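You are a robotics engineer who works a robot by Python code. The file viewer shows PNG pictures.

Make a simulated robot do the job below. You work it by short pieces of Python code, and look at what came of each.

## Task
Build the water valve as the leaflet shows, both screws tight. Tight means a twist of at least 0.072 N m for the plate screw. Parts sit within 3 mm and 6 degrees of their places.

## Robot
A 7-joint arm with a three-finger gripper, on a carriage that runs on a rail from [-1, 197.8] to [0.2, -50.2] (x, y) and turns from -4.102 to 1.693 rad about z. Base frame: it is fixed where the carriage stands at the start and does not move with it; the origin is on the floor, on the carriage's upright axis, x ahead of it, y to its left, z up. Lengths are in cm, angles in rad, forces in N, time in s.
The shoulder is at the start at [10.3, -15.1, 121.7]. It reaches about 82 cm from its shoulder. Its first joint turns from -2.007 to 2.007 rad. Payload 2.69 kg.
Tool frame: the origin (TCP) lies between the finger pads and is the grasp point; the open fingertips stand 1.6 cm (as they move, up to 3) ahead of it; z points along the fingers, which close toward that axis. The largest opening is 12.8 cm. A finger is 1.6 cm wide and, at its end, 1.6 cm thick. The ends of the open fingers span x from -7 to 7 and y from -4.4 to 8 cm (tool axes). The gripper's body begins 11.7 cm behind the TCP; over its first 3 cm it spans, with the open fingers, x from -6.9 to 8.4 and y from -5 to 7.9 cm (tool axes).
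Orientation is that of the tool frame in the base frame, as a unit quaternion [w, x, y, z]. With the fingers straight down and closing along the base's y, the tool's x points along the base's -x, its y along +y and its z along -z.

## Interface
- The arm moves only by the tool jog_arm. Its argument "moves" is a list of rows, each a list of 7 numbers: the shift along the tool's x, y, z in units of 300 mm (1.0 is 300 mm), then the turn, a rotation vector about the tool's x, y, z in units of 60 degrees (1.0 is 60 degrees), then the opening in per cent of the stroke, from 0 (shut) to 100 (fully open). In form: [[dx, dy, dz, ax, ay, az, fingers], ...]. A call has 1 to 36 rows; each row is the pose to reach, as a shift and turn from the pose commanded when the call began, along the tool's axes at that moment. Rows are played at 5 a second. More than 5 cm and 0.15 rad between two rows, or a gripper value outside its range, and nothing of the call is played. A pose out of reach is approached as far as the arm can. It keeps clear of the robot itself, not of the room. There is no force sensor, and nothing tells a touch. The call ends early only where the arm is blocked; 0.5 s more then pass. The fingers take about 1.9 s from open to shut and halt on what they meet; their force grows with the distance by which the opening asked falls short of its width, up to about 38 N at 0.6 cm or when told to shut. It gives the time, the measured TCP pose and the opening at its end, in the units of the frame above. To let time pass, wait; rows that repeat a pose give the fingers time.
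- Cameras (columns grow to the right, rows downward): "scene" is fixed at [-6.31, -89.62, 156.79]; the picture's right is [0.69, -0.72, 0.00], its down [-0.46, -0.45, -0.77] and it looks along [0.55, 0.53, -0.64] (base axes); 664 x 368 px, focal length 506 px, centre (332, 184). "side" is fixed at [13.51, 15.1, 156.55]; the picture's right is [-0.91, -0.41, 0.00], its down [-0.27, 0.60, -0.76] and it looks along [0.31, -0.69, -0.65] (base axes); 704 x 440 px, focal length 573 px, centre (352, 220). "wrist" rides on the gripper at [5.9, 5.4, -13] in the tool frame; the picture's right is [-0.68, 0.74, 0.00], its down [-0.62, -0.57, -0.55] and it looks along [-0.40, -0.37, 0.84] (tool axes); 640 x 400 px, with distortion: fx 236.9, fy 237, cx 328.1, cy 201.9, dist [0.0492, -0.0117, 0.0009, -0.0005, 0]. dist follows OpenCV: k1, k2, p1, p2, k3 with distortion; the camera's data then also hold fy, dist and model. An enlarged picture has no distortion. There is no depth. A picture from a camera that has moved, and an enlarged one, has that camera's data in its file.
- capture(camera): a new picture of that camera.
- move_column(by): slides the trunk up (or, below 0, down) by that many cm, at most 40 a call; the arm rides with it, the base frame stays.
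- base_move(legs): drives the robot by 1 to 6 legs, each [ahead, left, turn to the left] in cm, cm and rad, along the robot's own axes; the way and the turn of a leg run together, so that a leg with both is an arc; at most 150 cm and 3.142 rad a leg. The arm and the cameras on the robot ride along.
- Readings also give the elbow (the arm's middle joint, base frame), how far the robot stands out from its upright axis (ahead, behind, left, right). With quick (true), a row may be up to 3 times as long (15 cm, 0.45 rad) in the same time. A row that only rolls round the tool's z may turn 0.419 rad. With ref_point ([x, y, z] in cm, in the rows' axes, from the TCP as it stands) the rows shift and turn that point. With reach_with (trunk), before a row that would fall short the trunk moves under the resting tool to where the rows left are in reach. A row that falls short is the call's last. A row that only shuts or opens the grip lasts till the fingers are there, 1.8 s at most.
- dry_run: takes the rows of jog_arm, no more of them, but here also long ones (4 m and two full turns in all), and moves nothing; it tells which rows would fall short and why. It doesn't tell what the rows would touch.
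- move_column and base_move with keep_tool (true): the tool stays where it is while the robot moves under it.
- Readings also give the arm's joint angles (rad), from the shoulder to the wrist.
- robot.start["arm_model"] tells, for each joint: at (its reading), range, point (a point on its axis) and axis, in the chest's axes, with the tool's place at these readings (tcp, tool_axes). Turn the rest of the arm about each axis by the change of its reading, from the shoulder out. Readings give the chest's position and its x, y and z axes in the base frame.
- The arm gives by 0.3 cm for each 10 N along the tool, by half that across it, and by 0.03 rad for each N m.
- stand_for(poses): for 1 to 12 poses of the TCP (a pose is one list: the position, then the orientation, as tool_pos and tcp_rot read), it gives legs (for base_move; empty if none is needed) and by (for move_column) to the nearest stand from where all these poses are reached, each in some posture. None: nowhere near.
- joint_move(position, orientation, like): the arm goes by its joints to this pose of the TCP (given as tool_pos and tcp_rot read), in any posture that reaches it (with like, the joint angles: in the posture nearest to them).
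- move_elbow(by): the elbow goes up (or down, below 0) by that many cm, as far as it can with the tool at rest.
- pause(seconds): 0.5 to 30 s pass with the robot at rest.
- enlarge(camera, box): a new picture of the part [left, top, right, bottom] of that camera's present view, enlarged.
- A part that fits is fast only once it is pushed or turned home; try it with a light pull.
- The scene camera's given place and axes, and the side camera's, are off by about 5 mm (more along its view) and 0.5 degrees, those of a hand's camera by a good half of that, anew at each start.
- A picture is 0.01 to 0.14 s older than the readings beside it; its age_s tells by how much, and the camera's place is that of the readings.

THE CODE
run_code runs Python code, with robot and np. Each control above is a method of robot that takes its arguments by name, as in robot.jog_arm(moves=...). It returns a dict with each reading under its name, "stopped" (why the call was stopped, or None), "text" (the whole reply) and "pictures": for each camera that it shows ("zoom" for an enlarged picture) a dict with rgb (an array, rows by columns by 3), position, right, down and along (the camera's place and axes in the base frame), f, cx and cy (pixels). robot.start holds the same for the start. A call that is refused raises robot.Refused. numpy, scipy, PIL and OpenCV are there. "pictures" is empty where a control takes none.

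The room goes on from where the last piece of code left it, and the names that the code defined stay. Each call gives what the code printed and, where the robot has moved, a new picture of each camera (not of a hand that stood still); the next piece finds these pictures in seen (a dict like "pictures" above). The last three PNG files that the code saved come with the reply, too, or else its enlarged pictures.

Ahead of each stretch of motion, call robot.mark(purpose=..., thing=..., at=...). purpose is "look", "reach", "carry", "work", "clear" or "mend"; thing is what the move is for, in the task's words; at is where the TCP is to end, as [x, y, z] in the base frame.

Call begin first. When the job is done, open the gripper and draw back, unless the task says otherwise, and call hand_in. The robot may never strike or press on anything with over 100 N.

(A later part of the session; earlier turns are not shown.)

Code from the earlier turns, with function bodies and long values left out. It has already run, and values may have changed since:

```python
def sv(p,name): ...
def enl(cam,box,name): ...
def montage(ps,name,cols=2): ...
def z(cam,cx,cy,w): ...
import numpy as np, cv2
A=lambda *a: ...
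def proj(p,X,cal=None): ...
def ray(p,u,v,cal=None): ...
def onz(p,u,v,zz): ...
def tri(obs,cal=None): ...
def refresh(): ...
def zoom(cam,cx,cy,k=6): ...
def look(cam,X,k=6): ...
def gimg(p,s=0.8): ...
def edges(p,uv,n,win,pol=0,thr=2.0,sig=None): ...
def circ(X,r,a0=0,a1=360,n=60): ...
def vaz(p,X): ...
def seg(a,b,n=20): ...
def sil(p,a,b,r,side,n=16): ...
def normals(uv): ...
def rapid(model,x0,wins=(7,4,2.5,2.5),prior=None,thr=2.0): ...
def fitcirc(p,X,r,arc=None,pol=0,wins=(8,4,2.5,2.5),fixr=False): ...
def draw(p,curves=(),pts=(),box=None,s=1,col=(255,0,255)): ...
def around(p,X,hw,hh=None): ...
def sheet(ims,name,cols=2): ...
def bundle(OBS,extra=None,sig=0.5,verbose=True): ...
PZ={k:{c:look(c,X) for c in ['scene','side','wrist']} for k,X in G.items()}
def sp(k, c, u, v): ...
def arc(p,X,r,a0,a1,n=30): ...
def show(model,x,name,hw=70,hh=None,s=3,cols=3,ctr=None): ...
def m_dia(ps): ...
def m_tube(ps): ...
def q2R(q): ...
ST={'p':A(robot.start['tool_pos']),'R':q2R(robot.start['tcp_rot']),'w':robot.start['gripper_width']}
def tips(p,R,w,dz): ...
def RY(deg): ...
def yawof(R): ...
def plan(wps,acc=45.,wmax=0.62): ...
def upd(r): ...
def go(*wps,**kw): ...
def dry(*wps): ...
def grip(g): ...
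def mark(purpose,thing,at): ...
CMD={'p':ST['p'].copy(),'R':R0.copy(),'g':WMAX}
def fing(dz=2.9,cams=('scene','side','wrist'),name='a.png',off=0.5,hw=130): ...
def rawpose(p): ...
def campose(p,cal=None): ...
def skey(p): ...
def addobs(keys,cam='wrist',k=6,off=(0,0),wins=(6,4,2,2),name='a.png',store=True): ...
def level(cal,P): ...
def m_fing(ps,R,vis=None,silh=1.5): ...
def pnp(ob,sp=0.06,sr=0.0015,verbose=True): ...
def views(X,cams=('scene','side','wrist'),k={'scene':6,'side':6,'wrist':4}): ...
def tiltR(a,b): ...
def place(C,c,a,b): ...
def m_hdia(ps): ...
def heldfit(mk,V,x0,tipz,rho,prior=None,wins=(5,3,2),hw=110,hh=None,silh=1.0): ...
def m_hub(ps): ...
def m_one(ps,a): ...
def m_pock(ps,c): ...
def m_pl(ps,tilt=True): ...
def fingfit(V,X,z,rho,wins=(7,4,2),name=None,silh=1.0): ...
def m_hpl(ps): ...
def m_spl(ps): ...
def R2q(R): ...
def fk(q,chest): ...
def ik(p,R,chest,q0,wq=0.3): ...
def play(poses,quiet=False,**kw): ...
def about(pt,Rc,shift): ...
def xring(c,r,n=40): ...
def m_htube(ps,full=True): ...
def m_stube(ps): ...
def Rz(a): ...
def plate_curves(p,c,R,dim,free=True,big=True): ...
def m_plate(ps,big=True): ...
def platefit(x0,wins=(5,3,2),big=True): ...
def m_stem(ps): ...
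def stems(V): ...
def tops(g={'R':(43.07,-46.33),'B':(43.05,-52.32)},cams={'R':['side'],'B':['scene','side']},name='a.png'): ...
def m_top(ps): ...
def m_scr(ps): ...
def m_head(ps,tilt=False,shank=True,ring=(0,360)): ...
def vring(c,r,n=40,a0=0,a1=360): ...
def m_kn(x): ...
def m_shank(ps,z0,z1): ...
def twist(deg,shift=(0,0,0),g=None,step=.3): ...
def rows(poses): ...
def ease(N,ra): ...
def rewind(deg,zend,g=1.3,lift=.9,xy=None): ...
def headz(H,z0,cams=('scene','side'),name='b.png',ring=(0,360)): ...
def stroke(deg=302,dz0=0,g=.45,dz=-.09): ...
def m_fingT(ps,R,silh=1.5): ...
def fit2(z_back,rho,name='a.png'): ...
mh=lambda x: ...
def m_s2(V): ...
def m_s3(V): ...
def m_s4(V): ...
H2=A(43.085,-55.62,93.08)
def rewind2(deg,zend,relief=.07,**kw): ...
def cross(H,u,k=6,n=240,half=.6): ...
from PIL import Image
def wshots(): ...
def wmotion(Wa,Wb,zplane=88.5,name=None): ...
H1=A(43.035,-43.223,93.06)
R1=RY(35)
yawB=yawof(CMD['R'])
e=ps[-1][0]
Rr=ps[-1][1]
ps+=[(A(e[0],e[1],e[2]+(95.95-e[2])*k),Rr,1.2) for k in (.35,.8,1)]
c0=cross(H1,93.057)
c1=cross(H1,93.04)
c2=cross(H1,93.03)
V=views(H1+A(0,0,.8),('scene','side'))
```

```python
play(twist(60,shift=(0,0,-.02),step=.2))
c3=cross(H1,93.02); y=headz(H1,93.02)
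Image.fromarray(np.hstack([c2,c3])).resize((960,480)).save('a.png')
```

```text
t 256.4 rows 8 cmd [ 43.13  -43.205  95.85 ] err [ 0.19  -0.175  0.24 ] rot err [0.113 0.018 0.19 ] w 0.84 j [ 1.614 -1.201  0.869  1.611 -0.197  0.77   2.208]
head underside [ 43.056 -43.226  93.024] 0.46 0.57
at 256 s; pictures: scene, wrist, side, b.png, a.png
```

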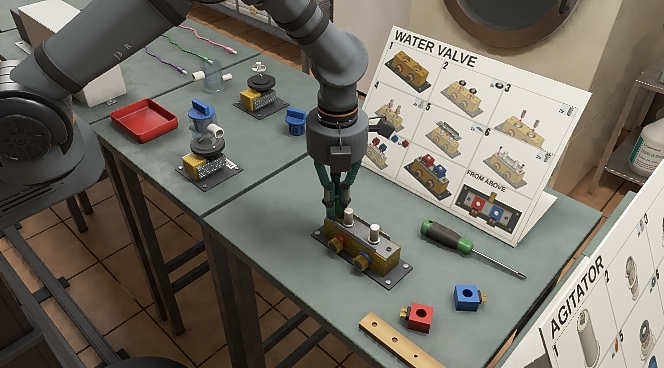

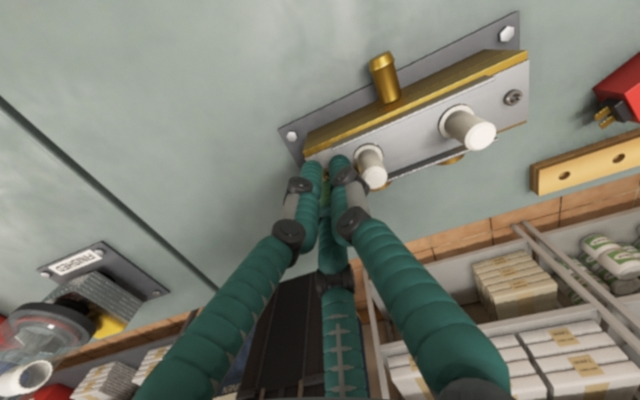

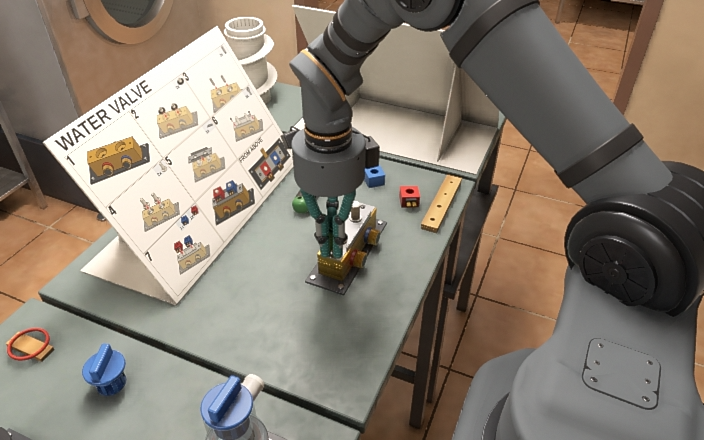

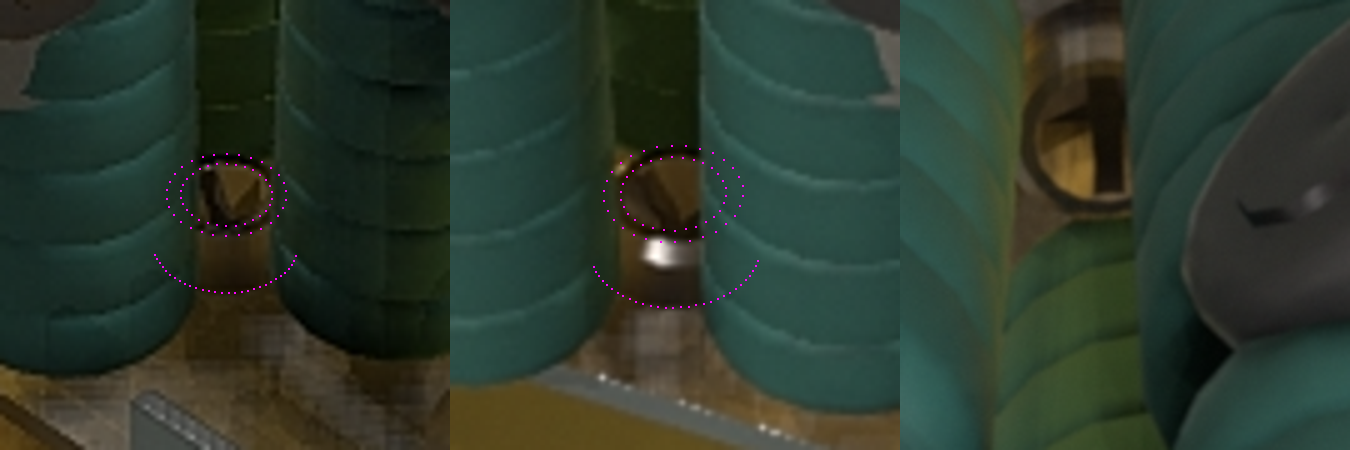

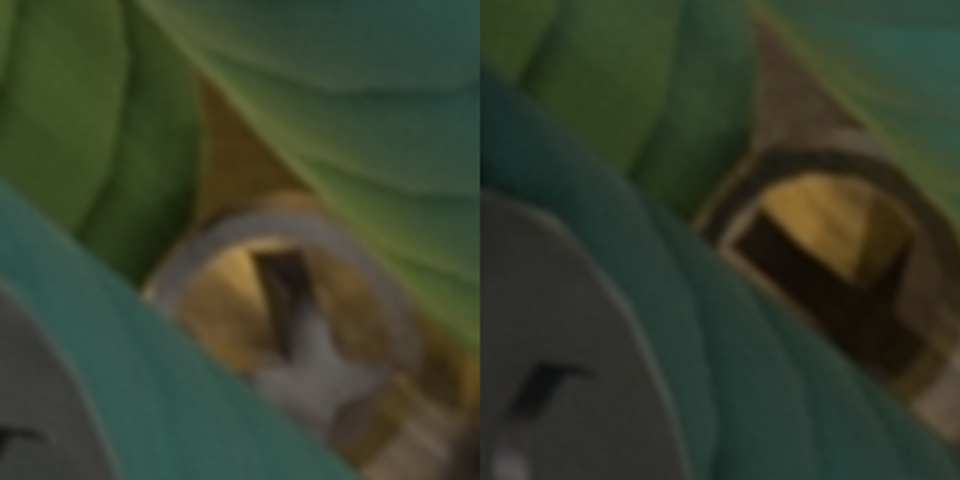

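```python
play(twist(39,shift=(0,0,0),step=.17))
c4=cross(H1,93.02)
Image.fromarray(np.hstack([c3,c4])).resize((960,480)).save('a.png')
y=headz(H2,93.025)
```

```text
t 258.1 rows 7 cmd [ 43.13  -43.205  95.85 ] err [ 0.17  -0.175  0.23 ] rot err [ 0.184 -0.267  0.134] w 0.8 j [ 1.632 -1.218  0.873  1.602 -0.195  0.773  2.889]
head underside [ 43.087 -55.616  93.034] 0.12 0.89
at 258 s; pictures: scene, wrist, side, a.png, b.png
```

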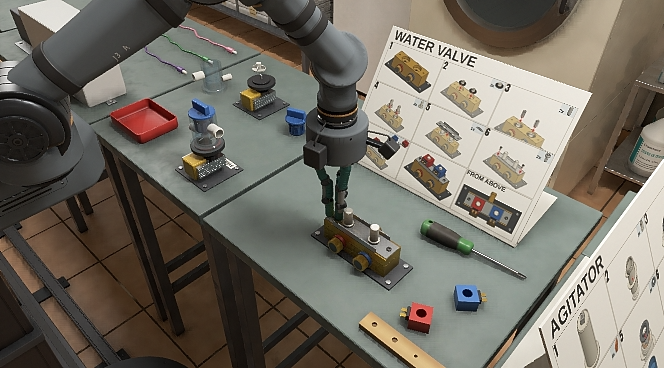

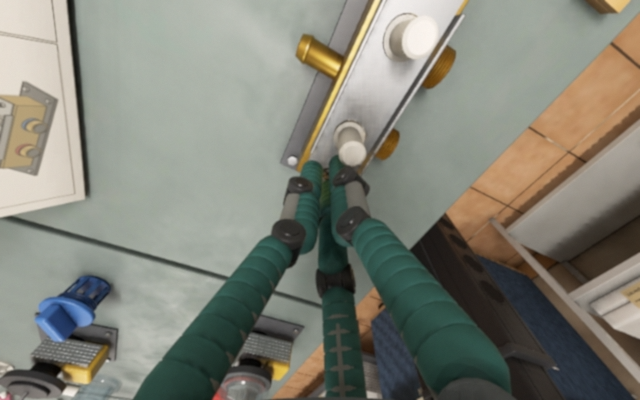

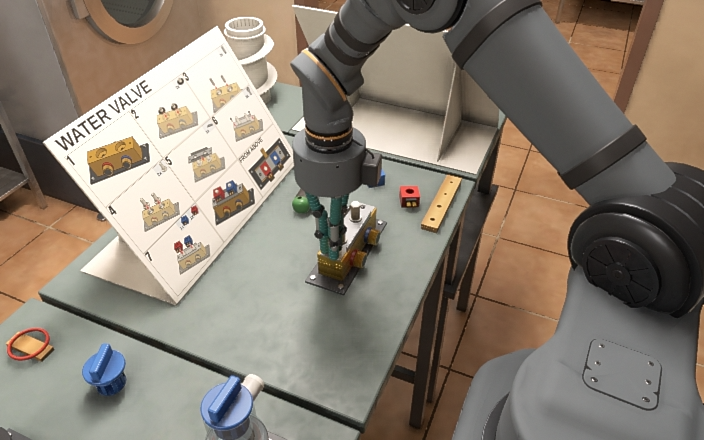

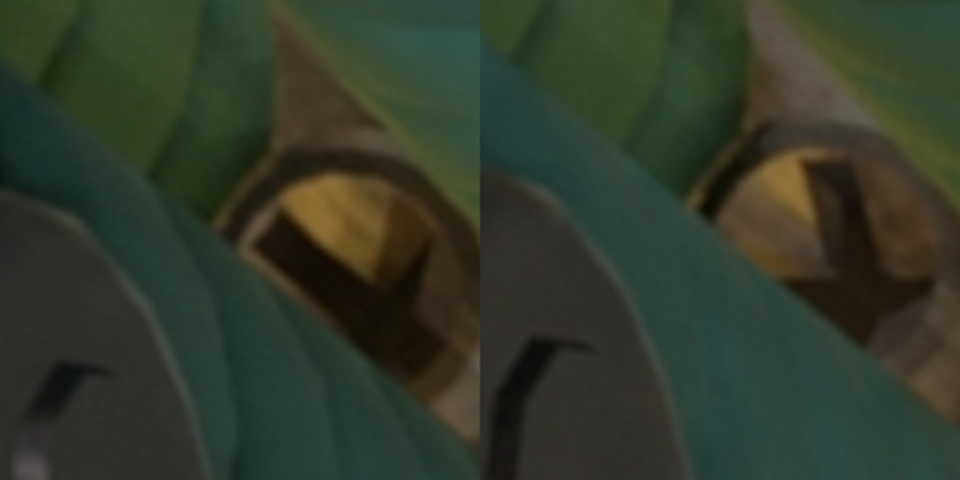

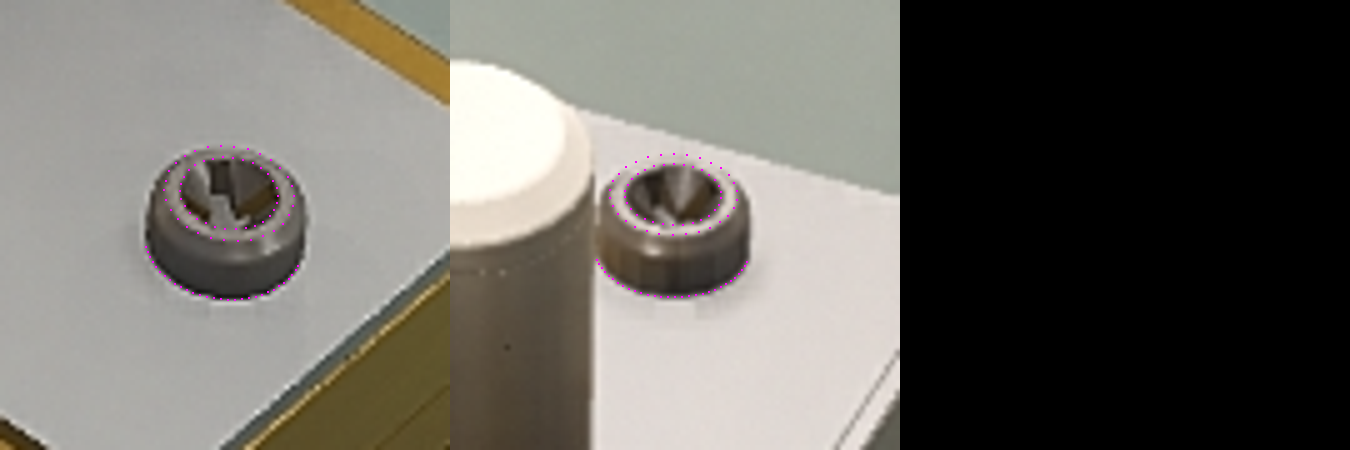

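```python
print({k:(type(v),list(v.keys()) if isinstance(v,dict) else len(v)) for k,v in PZ.items()})
XR=A(38.12,-66.425,90.42); XB=A(46.545,-69.557,90.42)
VR=views(XR-A(0,0,1),('scene','side')); VBl=views(XB-A(0,0,1),('scene','side'))
ims=[draw(V[c],box=around(V[c],X-A(0,0,1),130),s=2.5) for V,X in ((VR,XR),(VBl,XB)) for c in V]
sheet(ims,'a.png',2)
```

```text
{'dia1': (<class 'dict'>, ['scene', 'side', 'wrist']), 'dia2': (<class 'dict'>, ['scene', 'side', 'wrist']), 'tube1': (<class 'dict'>, ['scene', 'side', 'wrist']), 'tube2': (<class 'dict'>, ['scene', 'side', 'wrist']), 'pl1': (<class 'dict'>, ['scene', 'side', 'wrist']), 'pl2': (<class 'dict'>, ['scene', 'side', 'wrist']), 'screw1': (<class 'dict'>, ['scene', 'side', 'wrist']), 'red': (<class 'dict'>, ['scene', 'side', 'wrist']), 'blue': (<class 'dict'>, ['scene', 'side', 'wrist']), 'ph': (<class 'dict'>, ['scene', 'side', 'wrist']), 'rack': (<class 'dict'>, ['scene', 'side', 'wrist']), 'ph2': (<class 'dict'>, ['scene', 'side', 'wrist']), 'scr2': (<class 'dict'>, ['scene', 'side', 'wrist']), 'sd': (<class 'dict'>, ['scene', 'side']), 'plate': (<class 'dict'>, ['scene'])}
at 258 s; pictures: a.png
```

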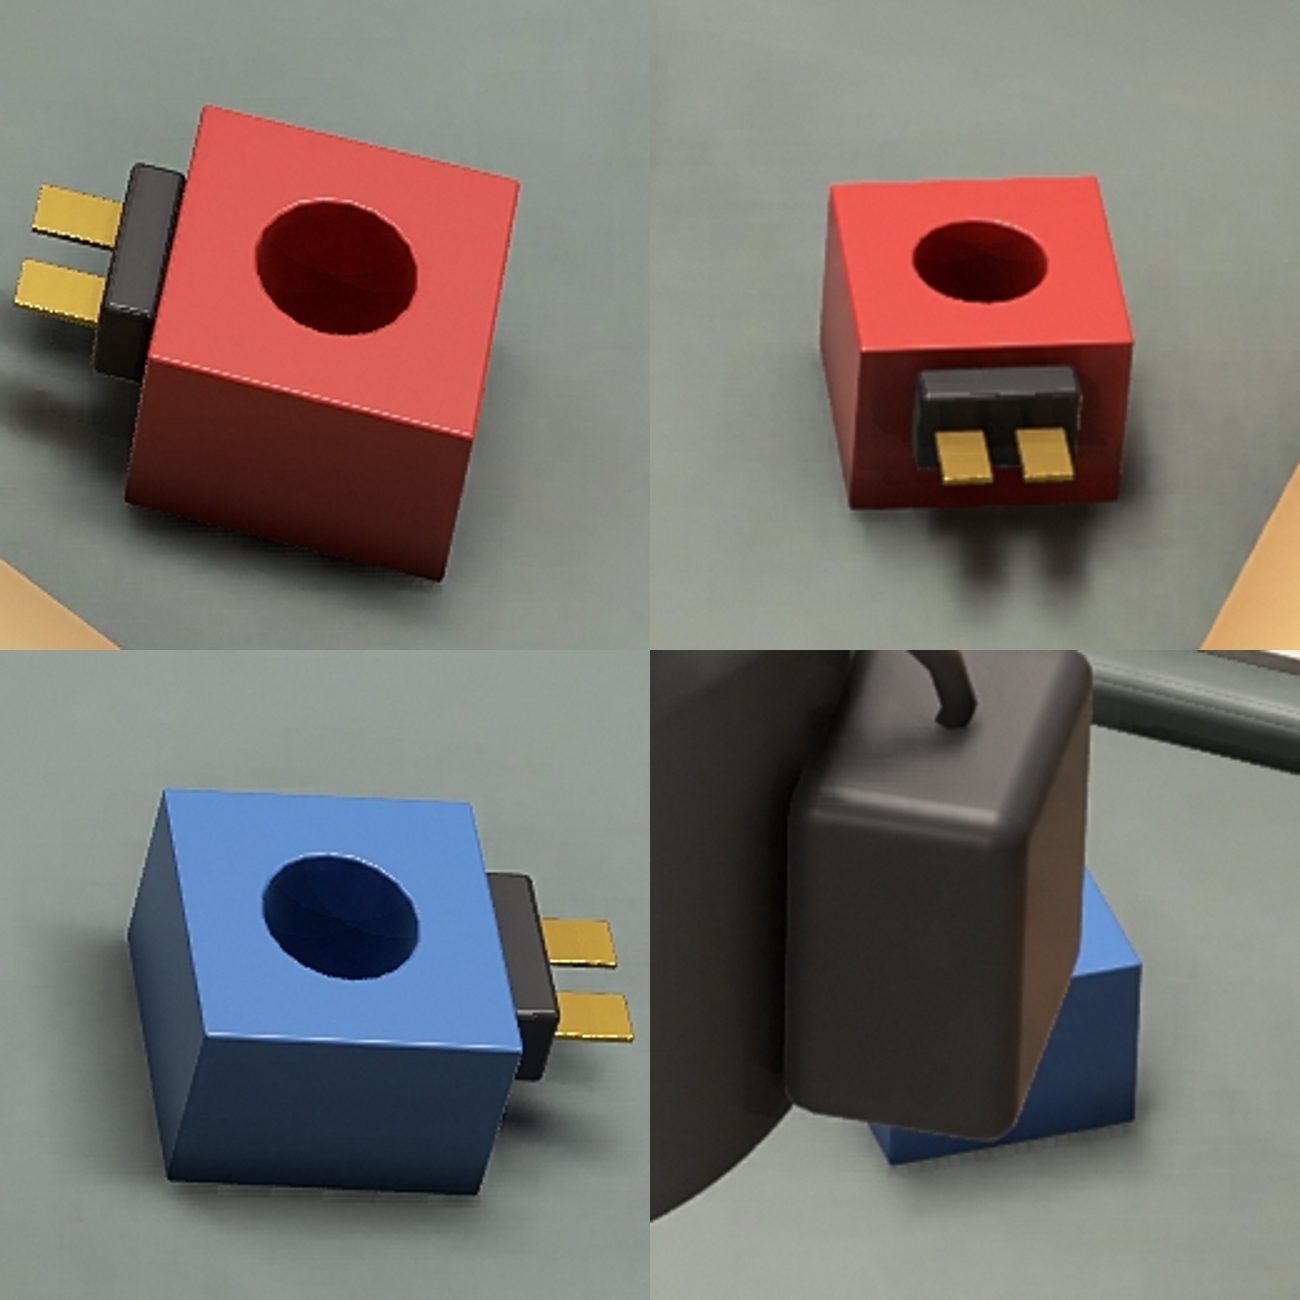

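```python
def crn(p,X,pts,z):
    b=around(p,X-A(0,0,1),130); return np.array([onz(p,b[0]+u/2.5,b[1]+v/2.5,z) for u,v in pts])
cr=crn(VR['scene'],XR,[(205,105),(520,182),(472,437),(150,355)],90.42); cb_=crn(VBl['scene'],XB,[(165,140),(470,153),(521,400),(205,385)],90.42)
print(cr,cb_)
az=lambda v:np.degrees(np.arctan2(v[1],v[0]))
psiR=az(cr[0]+cr[3]-cr[1]-cr[2]); psiB=az(cb_[1]+cb_[2]-cb_[0]-cb_[3]); print(psiR,psiB,np.linalg.norm(cr[0]-cr[1]),np.linalg.norm(cr[1]-cr[2]))
def coil_edges(p,c,R,L,W,Hh,r,lo=.12,bottom=True):
    cam=A(p['position']); o=[]; cs=[A(L,W,0),A(-L,W,0),A(-L,-W,0),A(L,-W,0)]; ns=[A(0,1,0),A(-1,0,0),A(0,-1,0),A(1,0,0)]
    vis=[(R@n)@(cam-(c+R@(n*(L if n[0] else W))))>0 for n in ns]; dn=A(0,0,-Hh)
    sg=lambda a,b,n=14:seg(c+R@(a+(b-a)*lo),c+R@(b+(a-b)*lo),n)
    for k in range(4):
        a,b=cs[k],cs[(k+1)%4]
        if not vis[k]: o.append(sg(a,b))
        elif bottom: o.append(sg(a+dn,b+dn))
        if vis[k]!=vis[k-1]: o.append(sg(a,a+dn,10))
    t=np.radians(np.arange(0,360,10)); o.append(c+np.c_[r*np.cos(t),r*np.sin(t),0*t]@R.T)
    return o
def m_coil0(ps): return lambda x:[(p,C,0) for p in ps for C in coil_edges(p,A(*x[:3]),Rz(x[3]),*x[4:8])]
ims=[]; CO={}
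for k,ps_,X,psi in (('red',list(VR.values()),XR,psiR),('blue',[VBl['scene'],PZ['blue']['side']],XB,psiB)):
    m=m_coil0(ps_); x,i=rapid(m,[*X,np.radians(psi),1.65,1.65,2.5,.83],wins=(8,5,3,2)); print(k,x[:3],np.degrees(x[3]),x[4:],i['med'],i['inl']); CO[k]=x; ims+=show(m,x,None,130,130,s=2.2)
sheet(ims,'a.png',2)
```

```text
[[ 38.849 -64.176  90.42 ]
 [ 40.363 -67.186  90.42 ]
 [ 37.391 -68.67   90.42 ]
 [ 35.896 -65.676  90.42 ]] [[ 46.709 -67.201  90.42 ]
 [ 48.896 -69.732  90.42 ]
 [ 46.361 -71.905  90.42 ]
 [ 44.178 -69.355  90.42 ]]
116.62829105120862 -49.315704165761176 3.369042432778946 3.321315636360882
Traceback (most recent call last):
  File "code121", line 21, in <module>
    m=m_coil0(ps_); x,i=rapid(m,[*X,np.radians(psi),1.65,1.65,2.5,.83],wins=(8,5,3,2)); print(k,x[:3],np.degrees(x[3]),x[4:],i['med'],i['inl']); CO[k]=x; ims+=show(m,x,None,130,130,s=2.2)
                        ~~~~~^^^^^^^^^^^^^^^^^^^^^^^^^^^^^^^^^^^^^^^^^^^^^^^^^^^^^^^^^
ValueError: operands could not be broadcast together with shapes (14,2) (10,2)
at 258 s; pictures: none, as the robot has not moved
```

```python
def coil_vis(p,c,R,L=1.68,W=1.66):
    cam=A(p['position']); return [bool((R@n)@(cam-(c+R@(n*(L if n[0] else W))))>0) for n in (A(0,1,0),A(-1,0,0),A(0,-1,0),A(1,0,0))]
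def coil_edges(p,vis,c,R,L,W,Hh,r,lo=.12,bottom=True,near=False):
    o=[]; cs=[A(L,W,0),A(-L,W,0),A(-L,-W,0),A(L,-W,0)]; dn=A(0,0,-Hh)
    sg=lambda a,b,n=14:seg(c+R@(a+(b-a)*lo),c+R@(b+(a-b)*lo),n)
    for k in range(4):
        a,b=cs[k],cs[(k+1)%4]
        if not vis[k] or near: o.append(sg(a,b))
        if vis[k] and bottom: o.append(sg(a+dn,b+dn))
        if vis[k]!=vis[k-1]: o.append(sg(a,a+dn,10))
    t=np.radians(np.arange(0,360,10)); o.append(c+np.c_[r*np.cos(t),r*np.sin(t),0*t]@R.T)
    return o
def m_coil0(ps,X,psi):
    vs=[coil_vis(p,X,Rz(psi)) for p in ps]
    return lambda x:[(p,C,0) for p,v in zip(ps,vs) for C in coil_edges(p,v,A(*x[:3]),Rz(x[3]),*x[4:8],near=True)]
ims=[]; CO={}
for k,ps_,X,psi in (('red',list(VR.values()),XR,psiR),('blue',[VBl['scene'],PZ['blue']['side']],XB,psiB)):
    m=m_coil0(ps_,X,np.radians(psi)); x,i=rapid(m,[*X,np.radians(psi),1.67,1.67,2.5,.83],wins=(5,3,2)); print(k,x[:3],np.degrees(x[3]),x[4:],i['med'],i['inl']); CO[k]=x; ims+=show(m,x,None,130,130,s=2.2)
sheet(ims,'a.png',2)
# connector
p=VR['scene']; b=around(p,XR-A(0,0,1),130); q=VR['side']; b2=around(q,XR-A(0,0,1),130); x=CO['red']; Rc=Rz(x[3])
for nm,u1,u2 in (('blk top outer',(132,165),(922-650,398)),('blk top outer2',(108,305),(1081-650,393)),('blk bot',(94,372),(1080-650,462)),('tab',(42,184),(943-650,482)),('tab2',(15,305),(1074-650,479))):
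    X=tri([(p,b[0]+u1[0]/2.5,b[1]+u1[1]/2.5),(q,b2[0]+u2[0]/2.5,b2[1]+u2[1]/2.5)]); X=X[0] if isinstance(X,tuple) else X
    print(nm,Rc.T@(X-x[:3]))
```

```text
red [ 38.119 -66.426  90.417] 116.75071318230465 [1.694 1.684 2.548 0.834] 0.15 1.0
blue [ 46.54  -69.554  90.421] -49.436559377524496 [1.685 1.683 2.555 0.832] 0.13 1.0
blk top outer [ 2.282 -0.956 -0.33 ]
blk top outer2 [ 2.23   0.963 -0.312]
blk bot [ 2.254  1.032 -1.397]
tab [ 3.203 -0.804 -0.878]
tab2 [ 3.186  0.802 -0.901]
at 258 s; pictures: a.png
```

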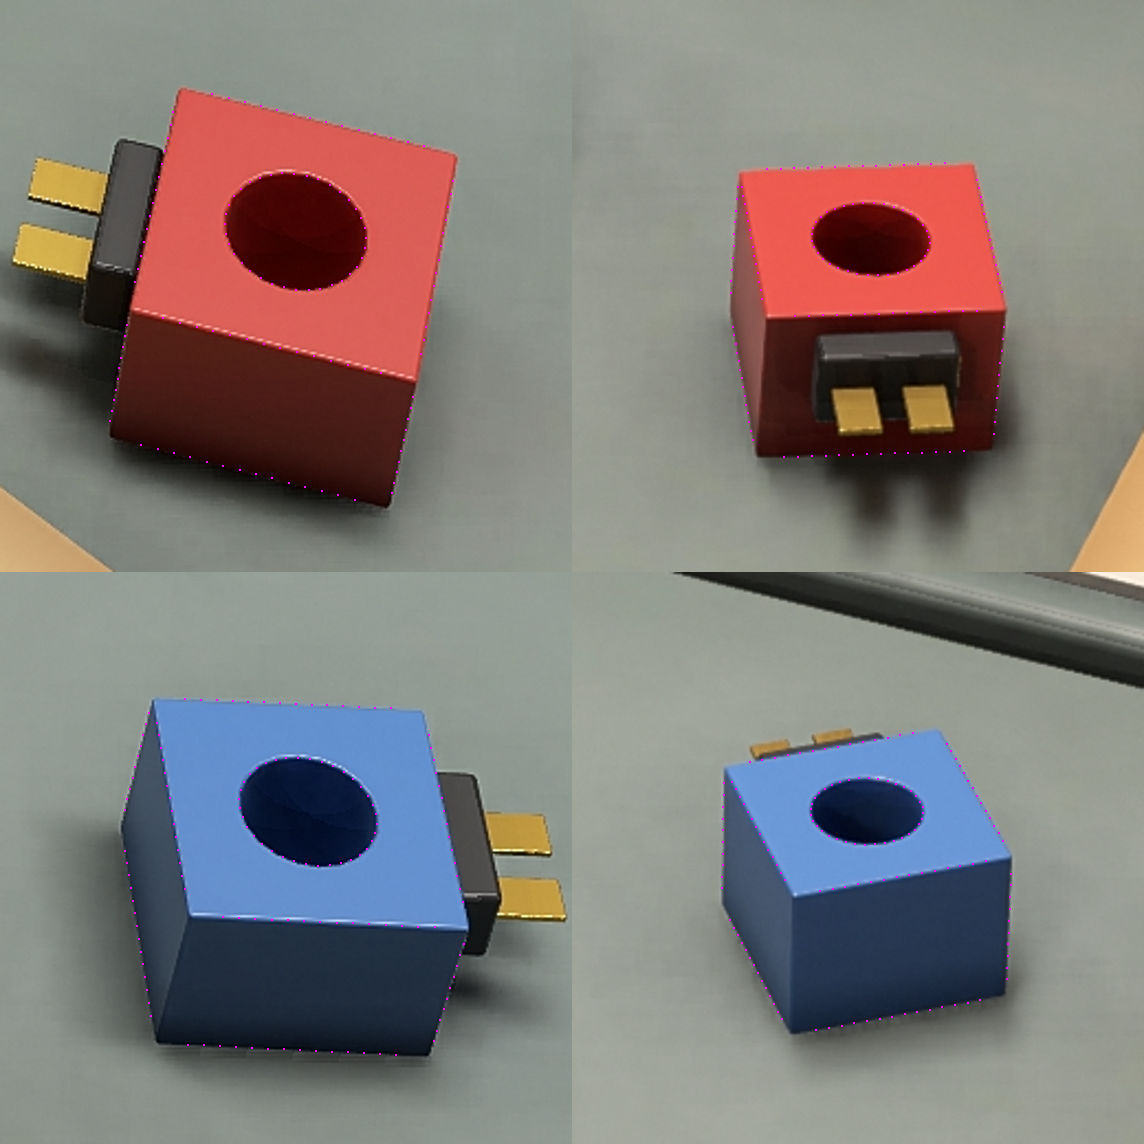

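```python
RHO=(1.685+.79)/np.sin(np.radians(60)); OFF=RHO/2; print(RHO,OFF,2*(RHO-.8))
def coilhand(c,psi,ztcp): return A(c[0]-OFF*np.cos(psi),c[1]-OFF*np.sin(psi),ztcp)
PS={'chkB':(A(43.19,-55.6,95.95),RY(-85)),'red':(coilhand(CO['red'],CO['red'][3],91.8),RY(-153.25)),'putR':(coilhand((43.06,-46.4),np.pi,97),RY(-89.75)),'overR':(coilhand((43.06,-46.4),np.pi,101.5),RY(-89.75)),
    'blue':(coilhand(CO['blue'],CO['blue'][3],91.8),RY(-79.44)),'putB':(coilhand((43.06,-52.4),np.pi,97),RY(-209.75))}
for dy in (0,-8,-12.4):
    ch=A(ST['r']['chest position'])+A(0,dy,0); print('carriage',ch)
    for k,(p_,R_) in PS.items():
        q0=ST['j'].copy(); q0[6]=np.clip(-.8-np.radians(-209.75 if k=='putB' else yawof(R_)),-2.9,2.9); q,e=ik(p_,R_,ch,q0); print(' ',k,np.round(q,2),round(float(e),3))
print([ (j['range']) for j in robot.start['arm_model']['joints']] if 'joints' in robot.start['arm_model'] else robot.start['arm_model'])
```

```text
2.857883832488648 1.428941916244324 4.115767664977296
carriage [  0.   -11.03 124.4 ]
  chkB [ 1.7  -1.06  1.12  1.04 -0.32  1.16  0.53] 0.001
  red [ 1.54 -0.64  1.47  0.43 -0.43  1.48  1.34] 0.011
  putR [ 1.64 -1.18  0.93  1.41 -0.25  0.93  0.86] 0.0
  overR [ 1.64 -1.18  0.84  1.4  -0.29  1.06  0.82] 0.0
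  blue [ 0.98 -0.01  1.53  0.27 -0.46  1.55 -0.03] 1.292
  putB [ 1.67 -1.1   1.05  1.14 -0.3   1.11  2.79] 0.001
carriage [  0.   -19.03 124.4 ]
  chkB [ 1.66 -1.17  0.94  1.44 -0.23  0.89  0.75] 0.0
  red [ 1.76 -1.01  1.21  1.01 -0.29  1.07  1.64] 0.001
  putR [ 1.57 -1.28  0.82  1.67 -0.2   0.75  1.08] 0.0
  overR [ 1.57 -1.28  0.71  1.66 -0.24  0.9   1.04] 0.0
  blue [ 1.55 -0.84  1.41  0.55 -0.4   1.4   0.28] 0.006
  putB [ 1.68 -1.27  0.92  1.43 -0.24  0.92  3.  ] 0.009
carriage [  0.   -23.43 124.4 ]
  chkB [ 1.63 -1.22  0.88  1.6  -0.2   0.78  0.87] 0.0
  red [ 1.75 -1.07  1.1   1.28 -0.23  0.89  1.76] 0.001
  putR [ 1.53 -1.34  0.78  1.78 -0.18  0.68  1.2 ] 0.0
  overR [ 1.52 -1.33  0.67  1.76 -0.22  0.83  1.16] 0.0
  blue [ 1.65 -1.02  1.29  0.83 -0.33  1.2   0.43] 0.002
  putB [ 0.89 -0.36  0.66  2.06 -0.12  0.49  3.  ] 0.05
{'at': [1.29137, 0.01745, 0.25482, 1.62857, -0.43389, 1.49435, -1.74271], 'range': [[-1.95477, 1.95477], [-2.35619, 2.35619], [-0.31416, 2.70526], [0.03491, 2.56563], [-2.86234, 2.86234], [-2.86234, 2.86234], [-3.00197, 3.00197]], 'point': [[6.0, 0.0, -10.0], [10.33, -15.09, -2.0], [10.33, -15.09, 0.0], [13.08, -25.37, 26.91], [15.2, -33.27, 27.95], [19.11, -47.83, 23.08], [19.11, -47.83, 16.08]], 'axis': [[0.0, 0.0, -1.0], [0.0, 0.0, -1.0], [0.9659, 0.2589, 0.0], [0.9659, 0.2589, 0.0], [0.2464, -0.9191, -0.3075], [0.8532, -0.1482, -0.5002], [0.0, 0.0, -1.0]], 'slides': [False, False, False, False, False, False, False], 'tcp': [19.11, -47.83, -4.92], 'tool_axes': [[-1.0, 0.0, 0.0], [0.0, 1.0, 0.0], [0.0, 0.0, -1.0]]}
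at 258 s; pictures: none, as the robot has not moved
```

```python
W0=wshots()
mark('clear','first screw',A(43.13,-43.2,100.4))
c=CMD['p']+A(0,0,.06)
play([(c,CMD['R'],0.),(c,CMD['R'],1.15)],quiet=True)
W1=wshots(); x=wmotion(W0,W1)
go(dict(p=c+A(0,0,1.2),v=6,b=.4),dict(p=A(43.13,-43.3,100.5),R=RY(-150),v=8),wmax=.68)
mark('reach','second screw',A(43.19,-55.6,95.95))
b0=A(ST['r']['robot x, y, heading'])
r=robot.base_move(legs=[[0.04,-10,0]]); print(r['text']); upd(r)
b1=A(r['robot x, y, heading']); print(b1-b0)
CMD['p']=CMD['p']+A(*(b1-b0)[:2],0)
V=views(CMD['p']-A(0,0,2),('scene','side')); xf=fingfit(V,CMD['p']+A(-.1,0,0),CMD['p'][2]-2.7,1.38,wins=(10,6,3,2),name='a.png')
y=headz(H1,93.025)
```

```text
shift cm [ 0.001 -0.008  0.039] turn mrad [ 0.33 -0.07 -2.3 ] +- [0.25 0.17 0.16] n 339 res 1.058
t 260.9 rows 9 cmd [ 43.13 -43.3  100.5 ] err [ 0.15 -0.04  0.1 ] rot err [-0.14   0.081  0.158] w 1.13 j [ 1.621 -1.21   0.768  1.593 -0.244  0.909  1.969]
t: 262.6
tool_pos: [43.25, -53.2, 100.66]
tcp_rot: [0.0, 0.966, 0.258, -0.002]
gripper_width: 1.13
joint angles: [1.62, -1.21, 0.768, 1.592, -0.243, 0.909, 1.97]
elbow: [25.55, -45.61, 142.74]
trunk travel left (down, up): [-86.2, 12.8]
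robot x, y, heading: [-0.15, -20.86, -0.002]
stands out: [53.6, 21.9, 239.8, 50.3]
chest position: [0.08, -20.85, 124.41]
chest axes: [[1.0, 0.0, 0.0], [0.0, 1.0, -0.0004], [0.0, 0.0004, 1.0]]
[-0.18  -9.69  -0.004]
fingers [ 43.07  -53.133  97.785   1.365  -0.007] 0.31 0.78 vs cmd [ 0.12  -0.143 -2.715]
head underside [ 43.032 -43.221  93.036] 0.23 0.88
at 263 s; pictures: scene, wrist, side, a.png, b.png
```

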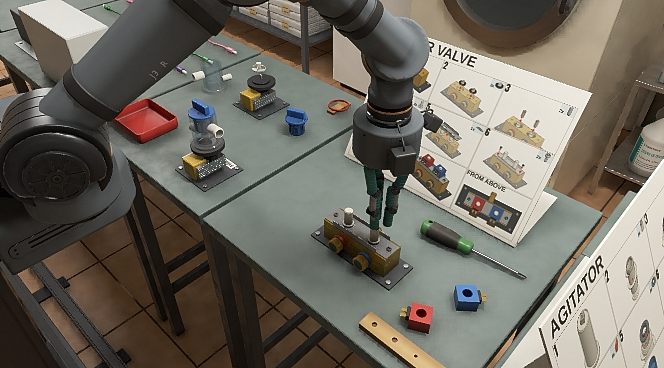

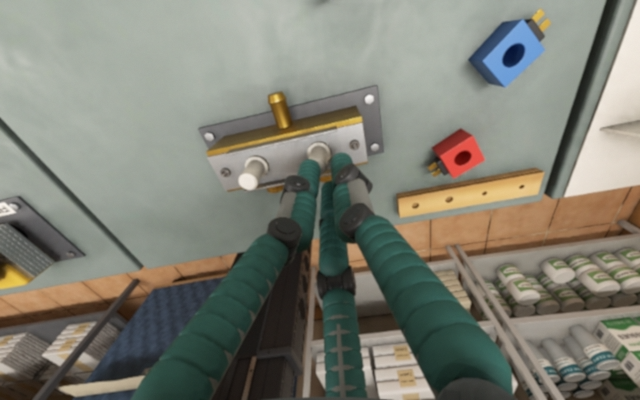

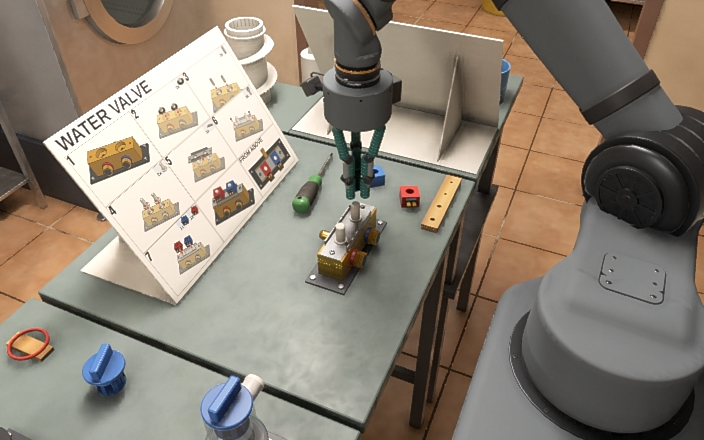

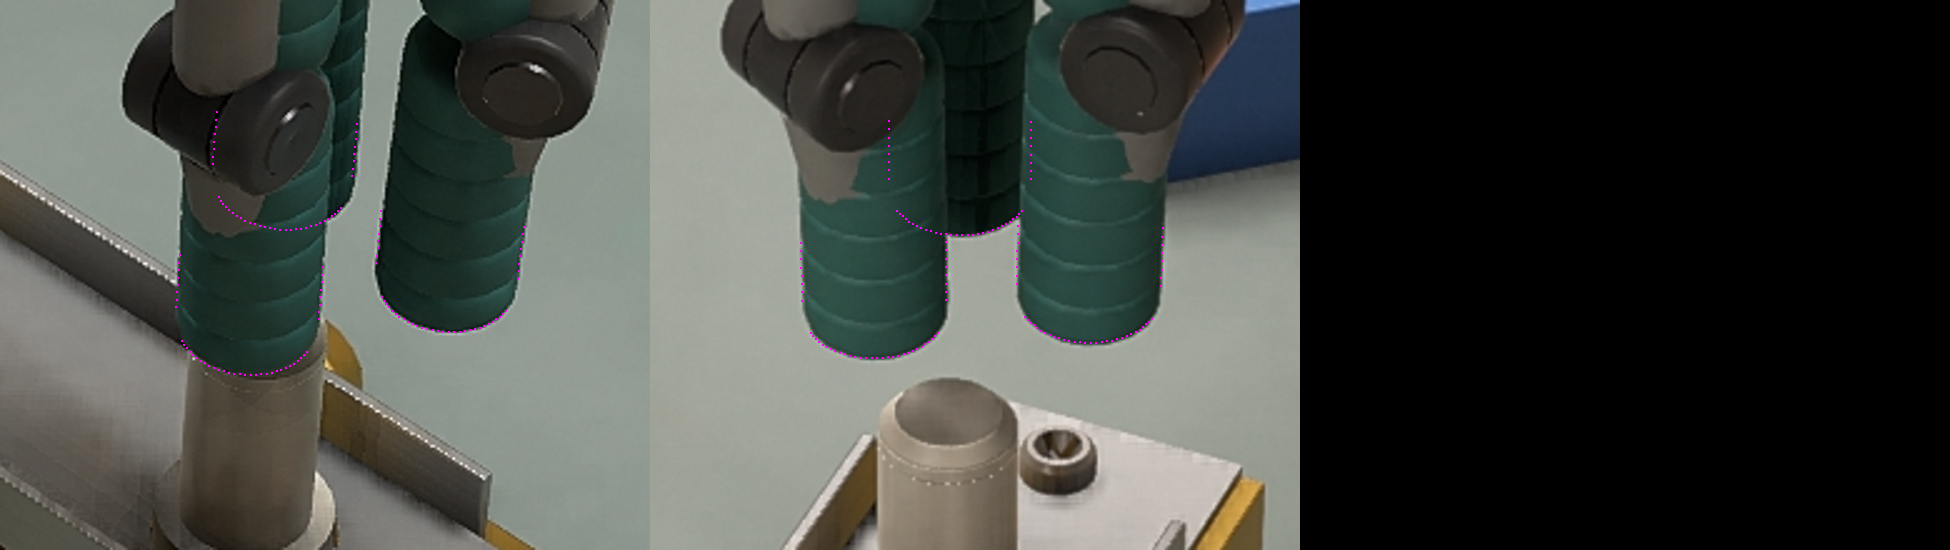

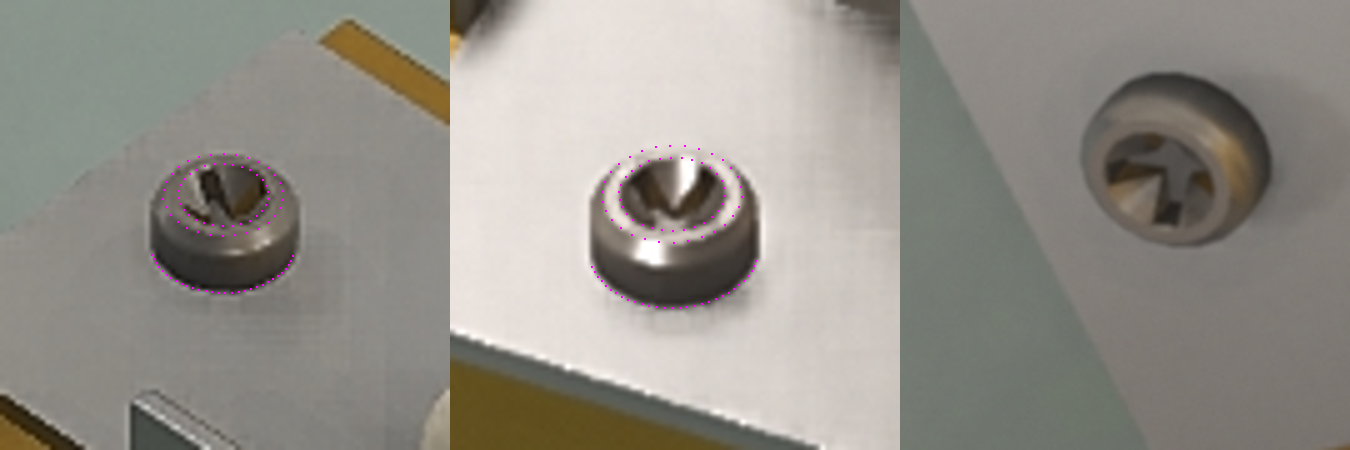

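```python
CMD['p'][:2]=xf[:2]+A(.105,0)
CB=A(43.19,-55.615)
go(dict(p=A(*CB,100.0),R=RY(-110),v=6,b=.8),dict(p=A(*CB,97.6),R=RY(-85),v=6,b=.3),dict(p=A(*CB,96.9),v=3),wmax=.68)
V=views(H2+A(0,0,1.2),('scene','side')); xf=fingfit(V,H2,94.19,1.37,name='a.png')
```

```text
t 265.2 rows 11 cmd [ 43.19  -55.615  96.9  ] err [ 0.22  -0.105  0.16 ] rot err [-0.324 -0.014 -0.218] w 1.13 j [ 1.623 -1.161  0.885  1.538 -0.225  0.833  0.812]
fingers [ 43.135 -55.674  94.139   1.361  -0.001] 0.21 0.75 vs cmd [-0.055 -0.059 -2.761]
at 265 s; pictures: scene, wrist, side, a.png
```

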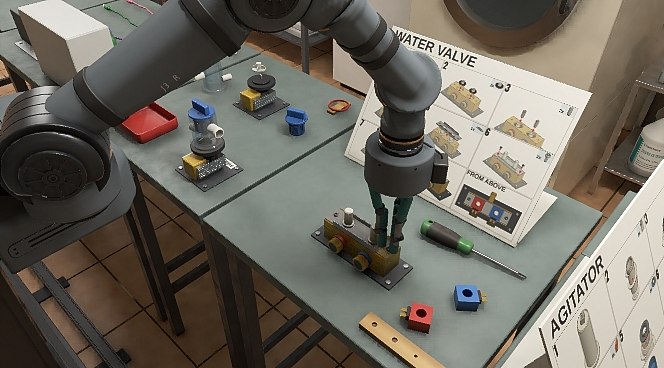

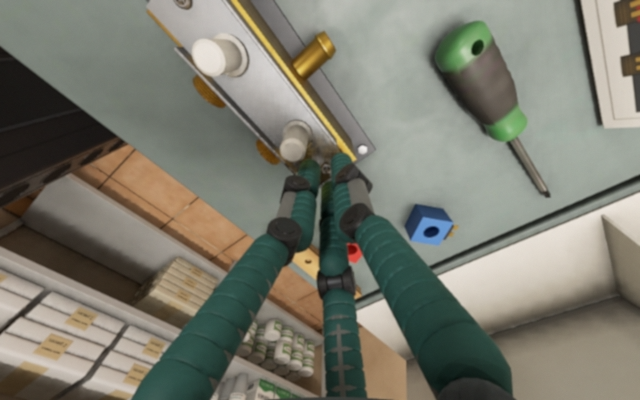

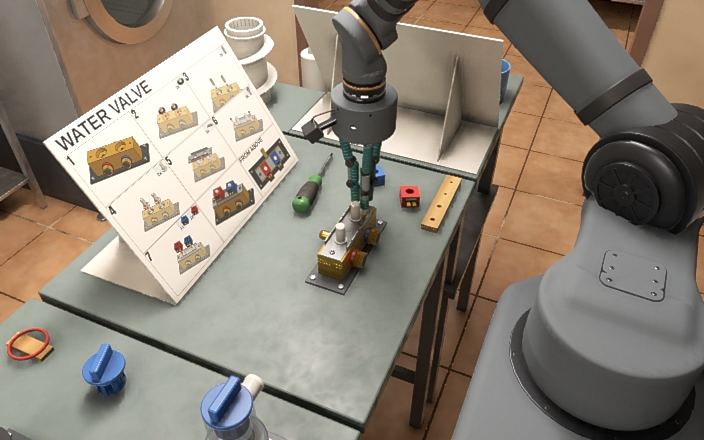

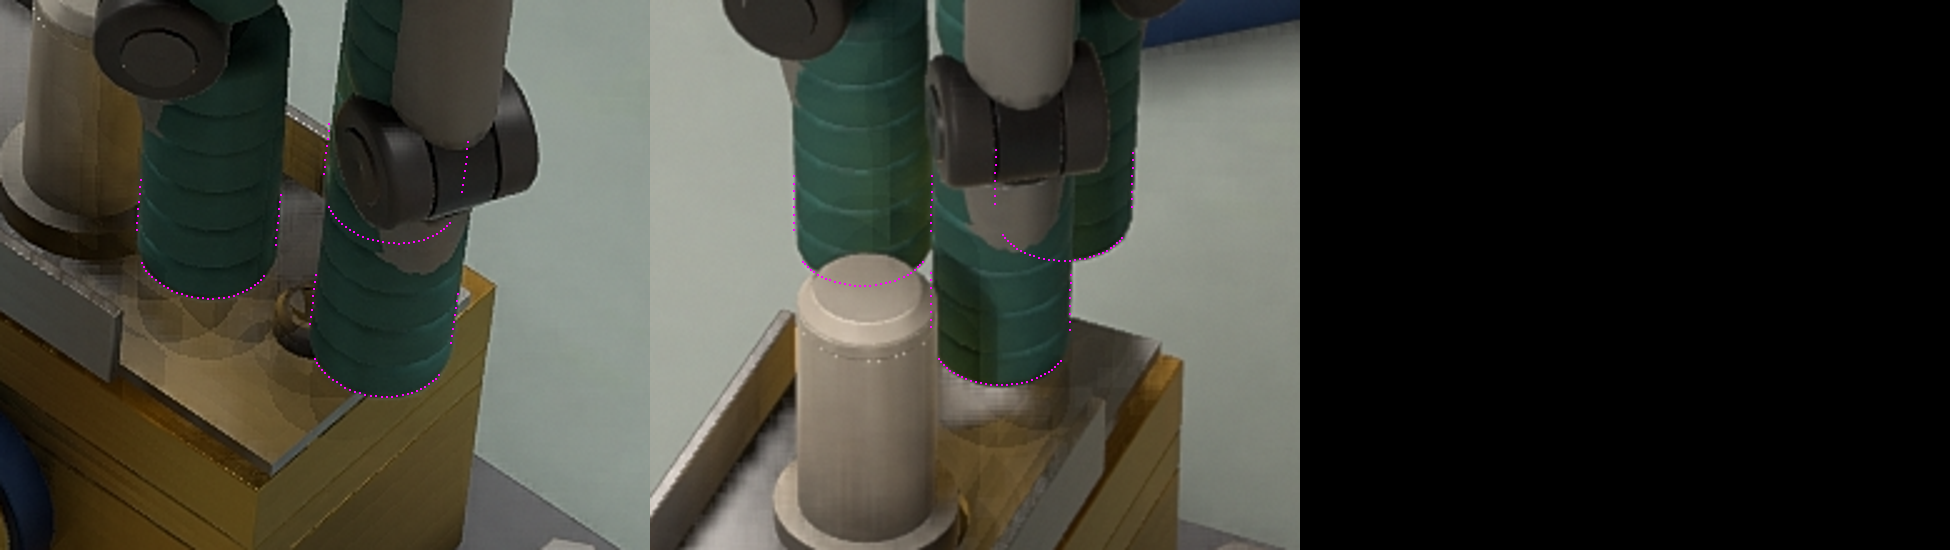

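```python
e=CMD['p']+A(-.055,.06,0); Rr=CMD['R']
mark('work','second screw',A(e[0],e[1],95.93))
play([(A(e[0],e[1],96.9+(95.97-96.9)*k),Rr,1.15) for k in (.3,.7,.95,1)]+[(A(e[0],e[1],95.97),Rr,0.)])
c0=cross(H2,93.03); V=views(H2+A(0,0,.8),('scene','side')); xf=fingfit(V,H2,93.27,1.19)
play(twist(62,shift=(0,0,-.07),step=.2))
c1=cross(H2,93.03); V=views(H2+A(0,0,.8),('scene','side')); xf=fingfit(V,H2,93.25,1.19); y=headz(H2,93.03)
Image.fromarray(np.hstack([c0,c1])).resize((960,480)).save('a.png')
```

```text
t 266.9 rows 5 cmd [ 43.135 -55.555  95.97 ] err [ 0.135 -0.185  0.04 ] rot err [-0.239 -0.092 -0.218] w 0.87 j [ 1.625 -1.164  0.904  1.541 -0.215  0.805  0.82 ]
fingers [ 43.088 -55.608  93.281   1.193   0.004] 0.29 0.68 vs cmd [-0.047 -0.053 -2.689]
t 268.7 rows 8 cmd [ 43.135 -55.555  95.9  ] err [ 0.135 -0.205  0.1  ] rot err [-0.187 -0.175  0.102] w 0.8 j [ 1.62  -1.154  0.897  1.548 -0.209  0.805  1.888]
fingers [ 43.104 -55.62   93.249   1.193  -0.011] 0.26 0.69 vs cmd [-0.031 -0.065 -2.651]
head underside [ 43.067 -55.59   93.054] 0.46 0.46
at 269 s; pictures: scene, wrist, side, b.png, a.png
```

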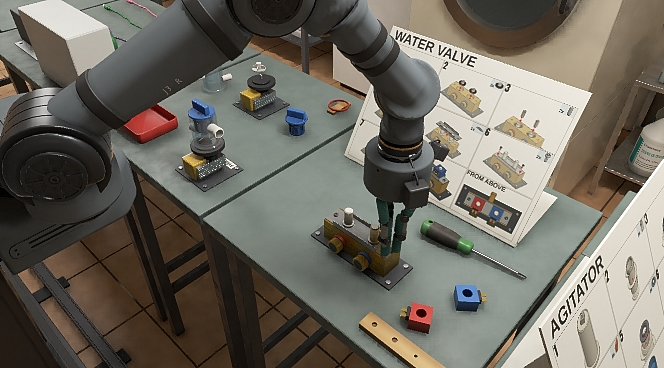

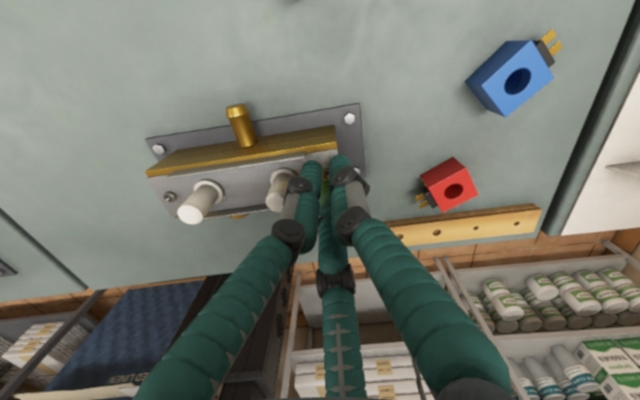

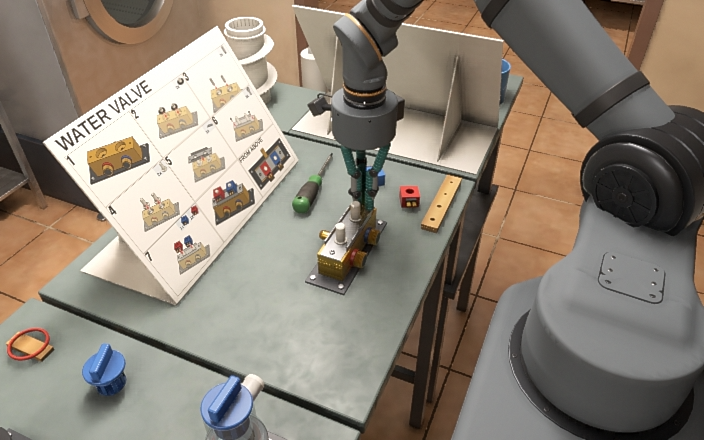

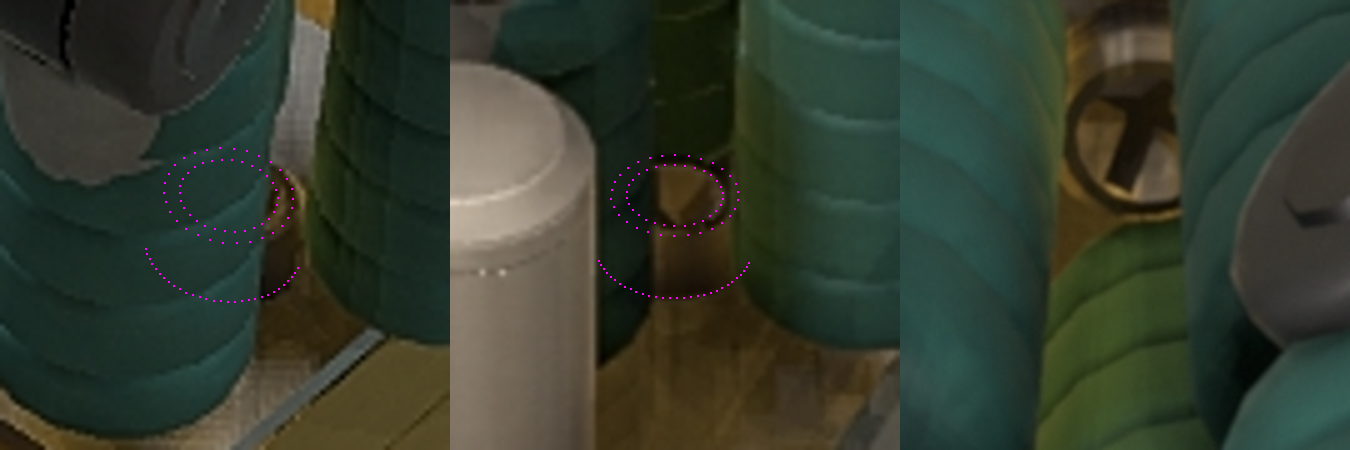

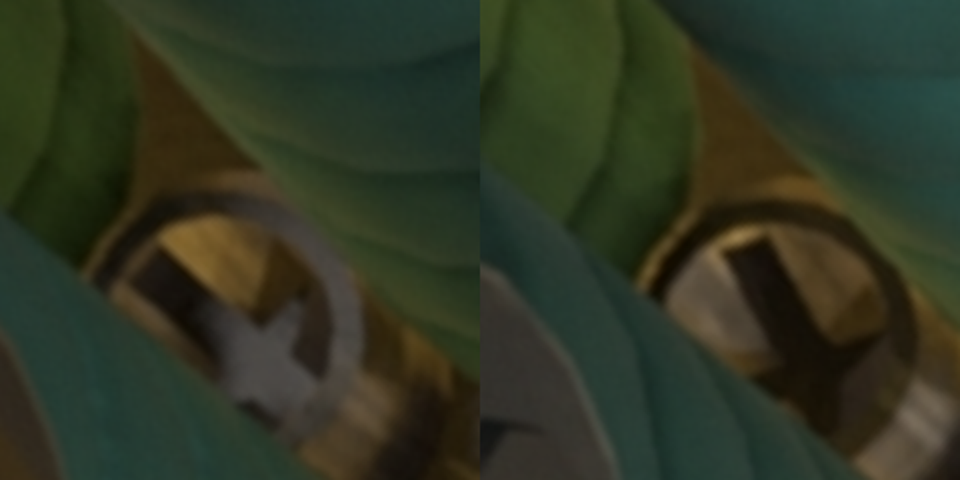

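```python
W0=wshots()
mark('clear','second screw',CMD['p']+A(0,0,2))
play([(CMD['p'].copy(),CMD['R'],1.15)],quiet=True)
W1=wshots(); x=wmotion(W0,W1)
FO=A(-.05,-.055,0)   # fingers' axis minus command
xr=CO['red']; hp=coilhand(xr,xr[3],90.417-1.45+2.85)-FO; Rp=RY(np.degrees(xr[3])-270); print(hp,yawof(Rp))
mark('reach','red coil',hp)
c=CMD['p'].copy()
go(dict(p=c+A(0,0,1.6),v=6,b=.6),dict(p=A(42.3,-59.5,98.0),g=1.6,v=10,b=1.5),dict(p=hp+A(0,.3,4.2),R=Rp,g=5.2,v=12,b=1.5),dict(p=hp+A(0,0,2.0),v=5))
V=views(A(hp[0],hp[1],91.3),('scene','side'),{'scene':5,'side':5}); xf=fingfit(V,hp+FO,hp[2]+2-2.85,3.4,name='a.png'); print('want',coilhand(xr,xr[3],0))
```

```text
shift cm [-0.08  -0.091  0.044] turn mrad [ 0.28 -2.51 -7.53] +- [0.14 0.14 0.12] n 317 res 0.748
[ 38.812 -67.647  91.817] -153.24928681769535
t 271.7 rows 10 cmd [ 38.812 -67.647  93.817] err [ 0.108 -0.123  0.103] rot err [0.111 0.026 0.183] w 5.19 j [ 1.604 -0.853  1.038  1.311 -0.243  0.925  1.676]
fingers [ 38.702 -67.637  90.956   3.402  -0.003] 0.18 0.9 vs cmd [-0.11   0.01  -2.861]
want [ 38.762 -67.702   0.   ]
at 272 s; pictures: scene, wrist, side, a.png
```

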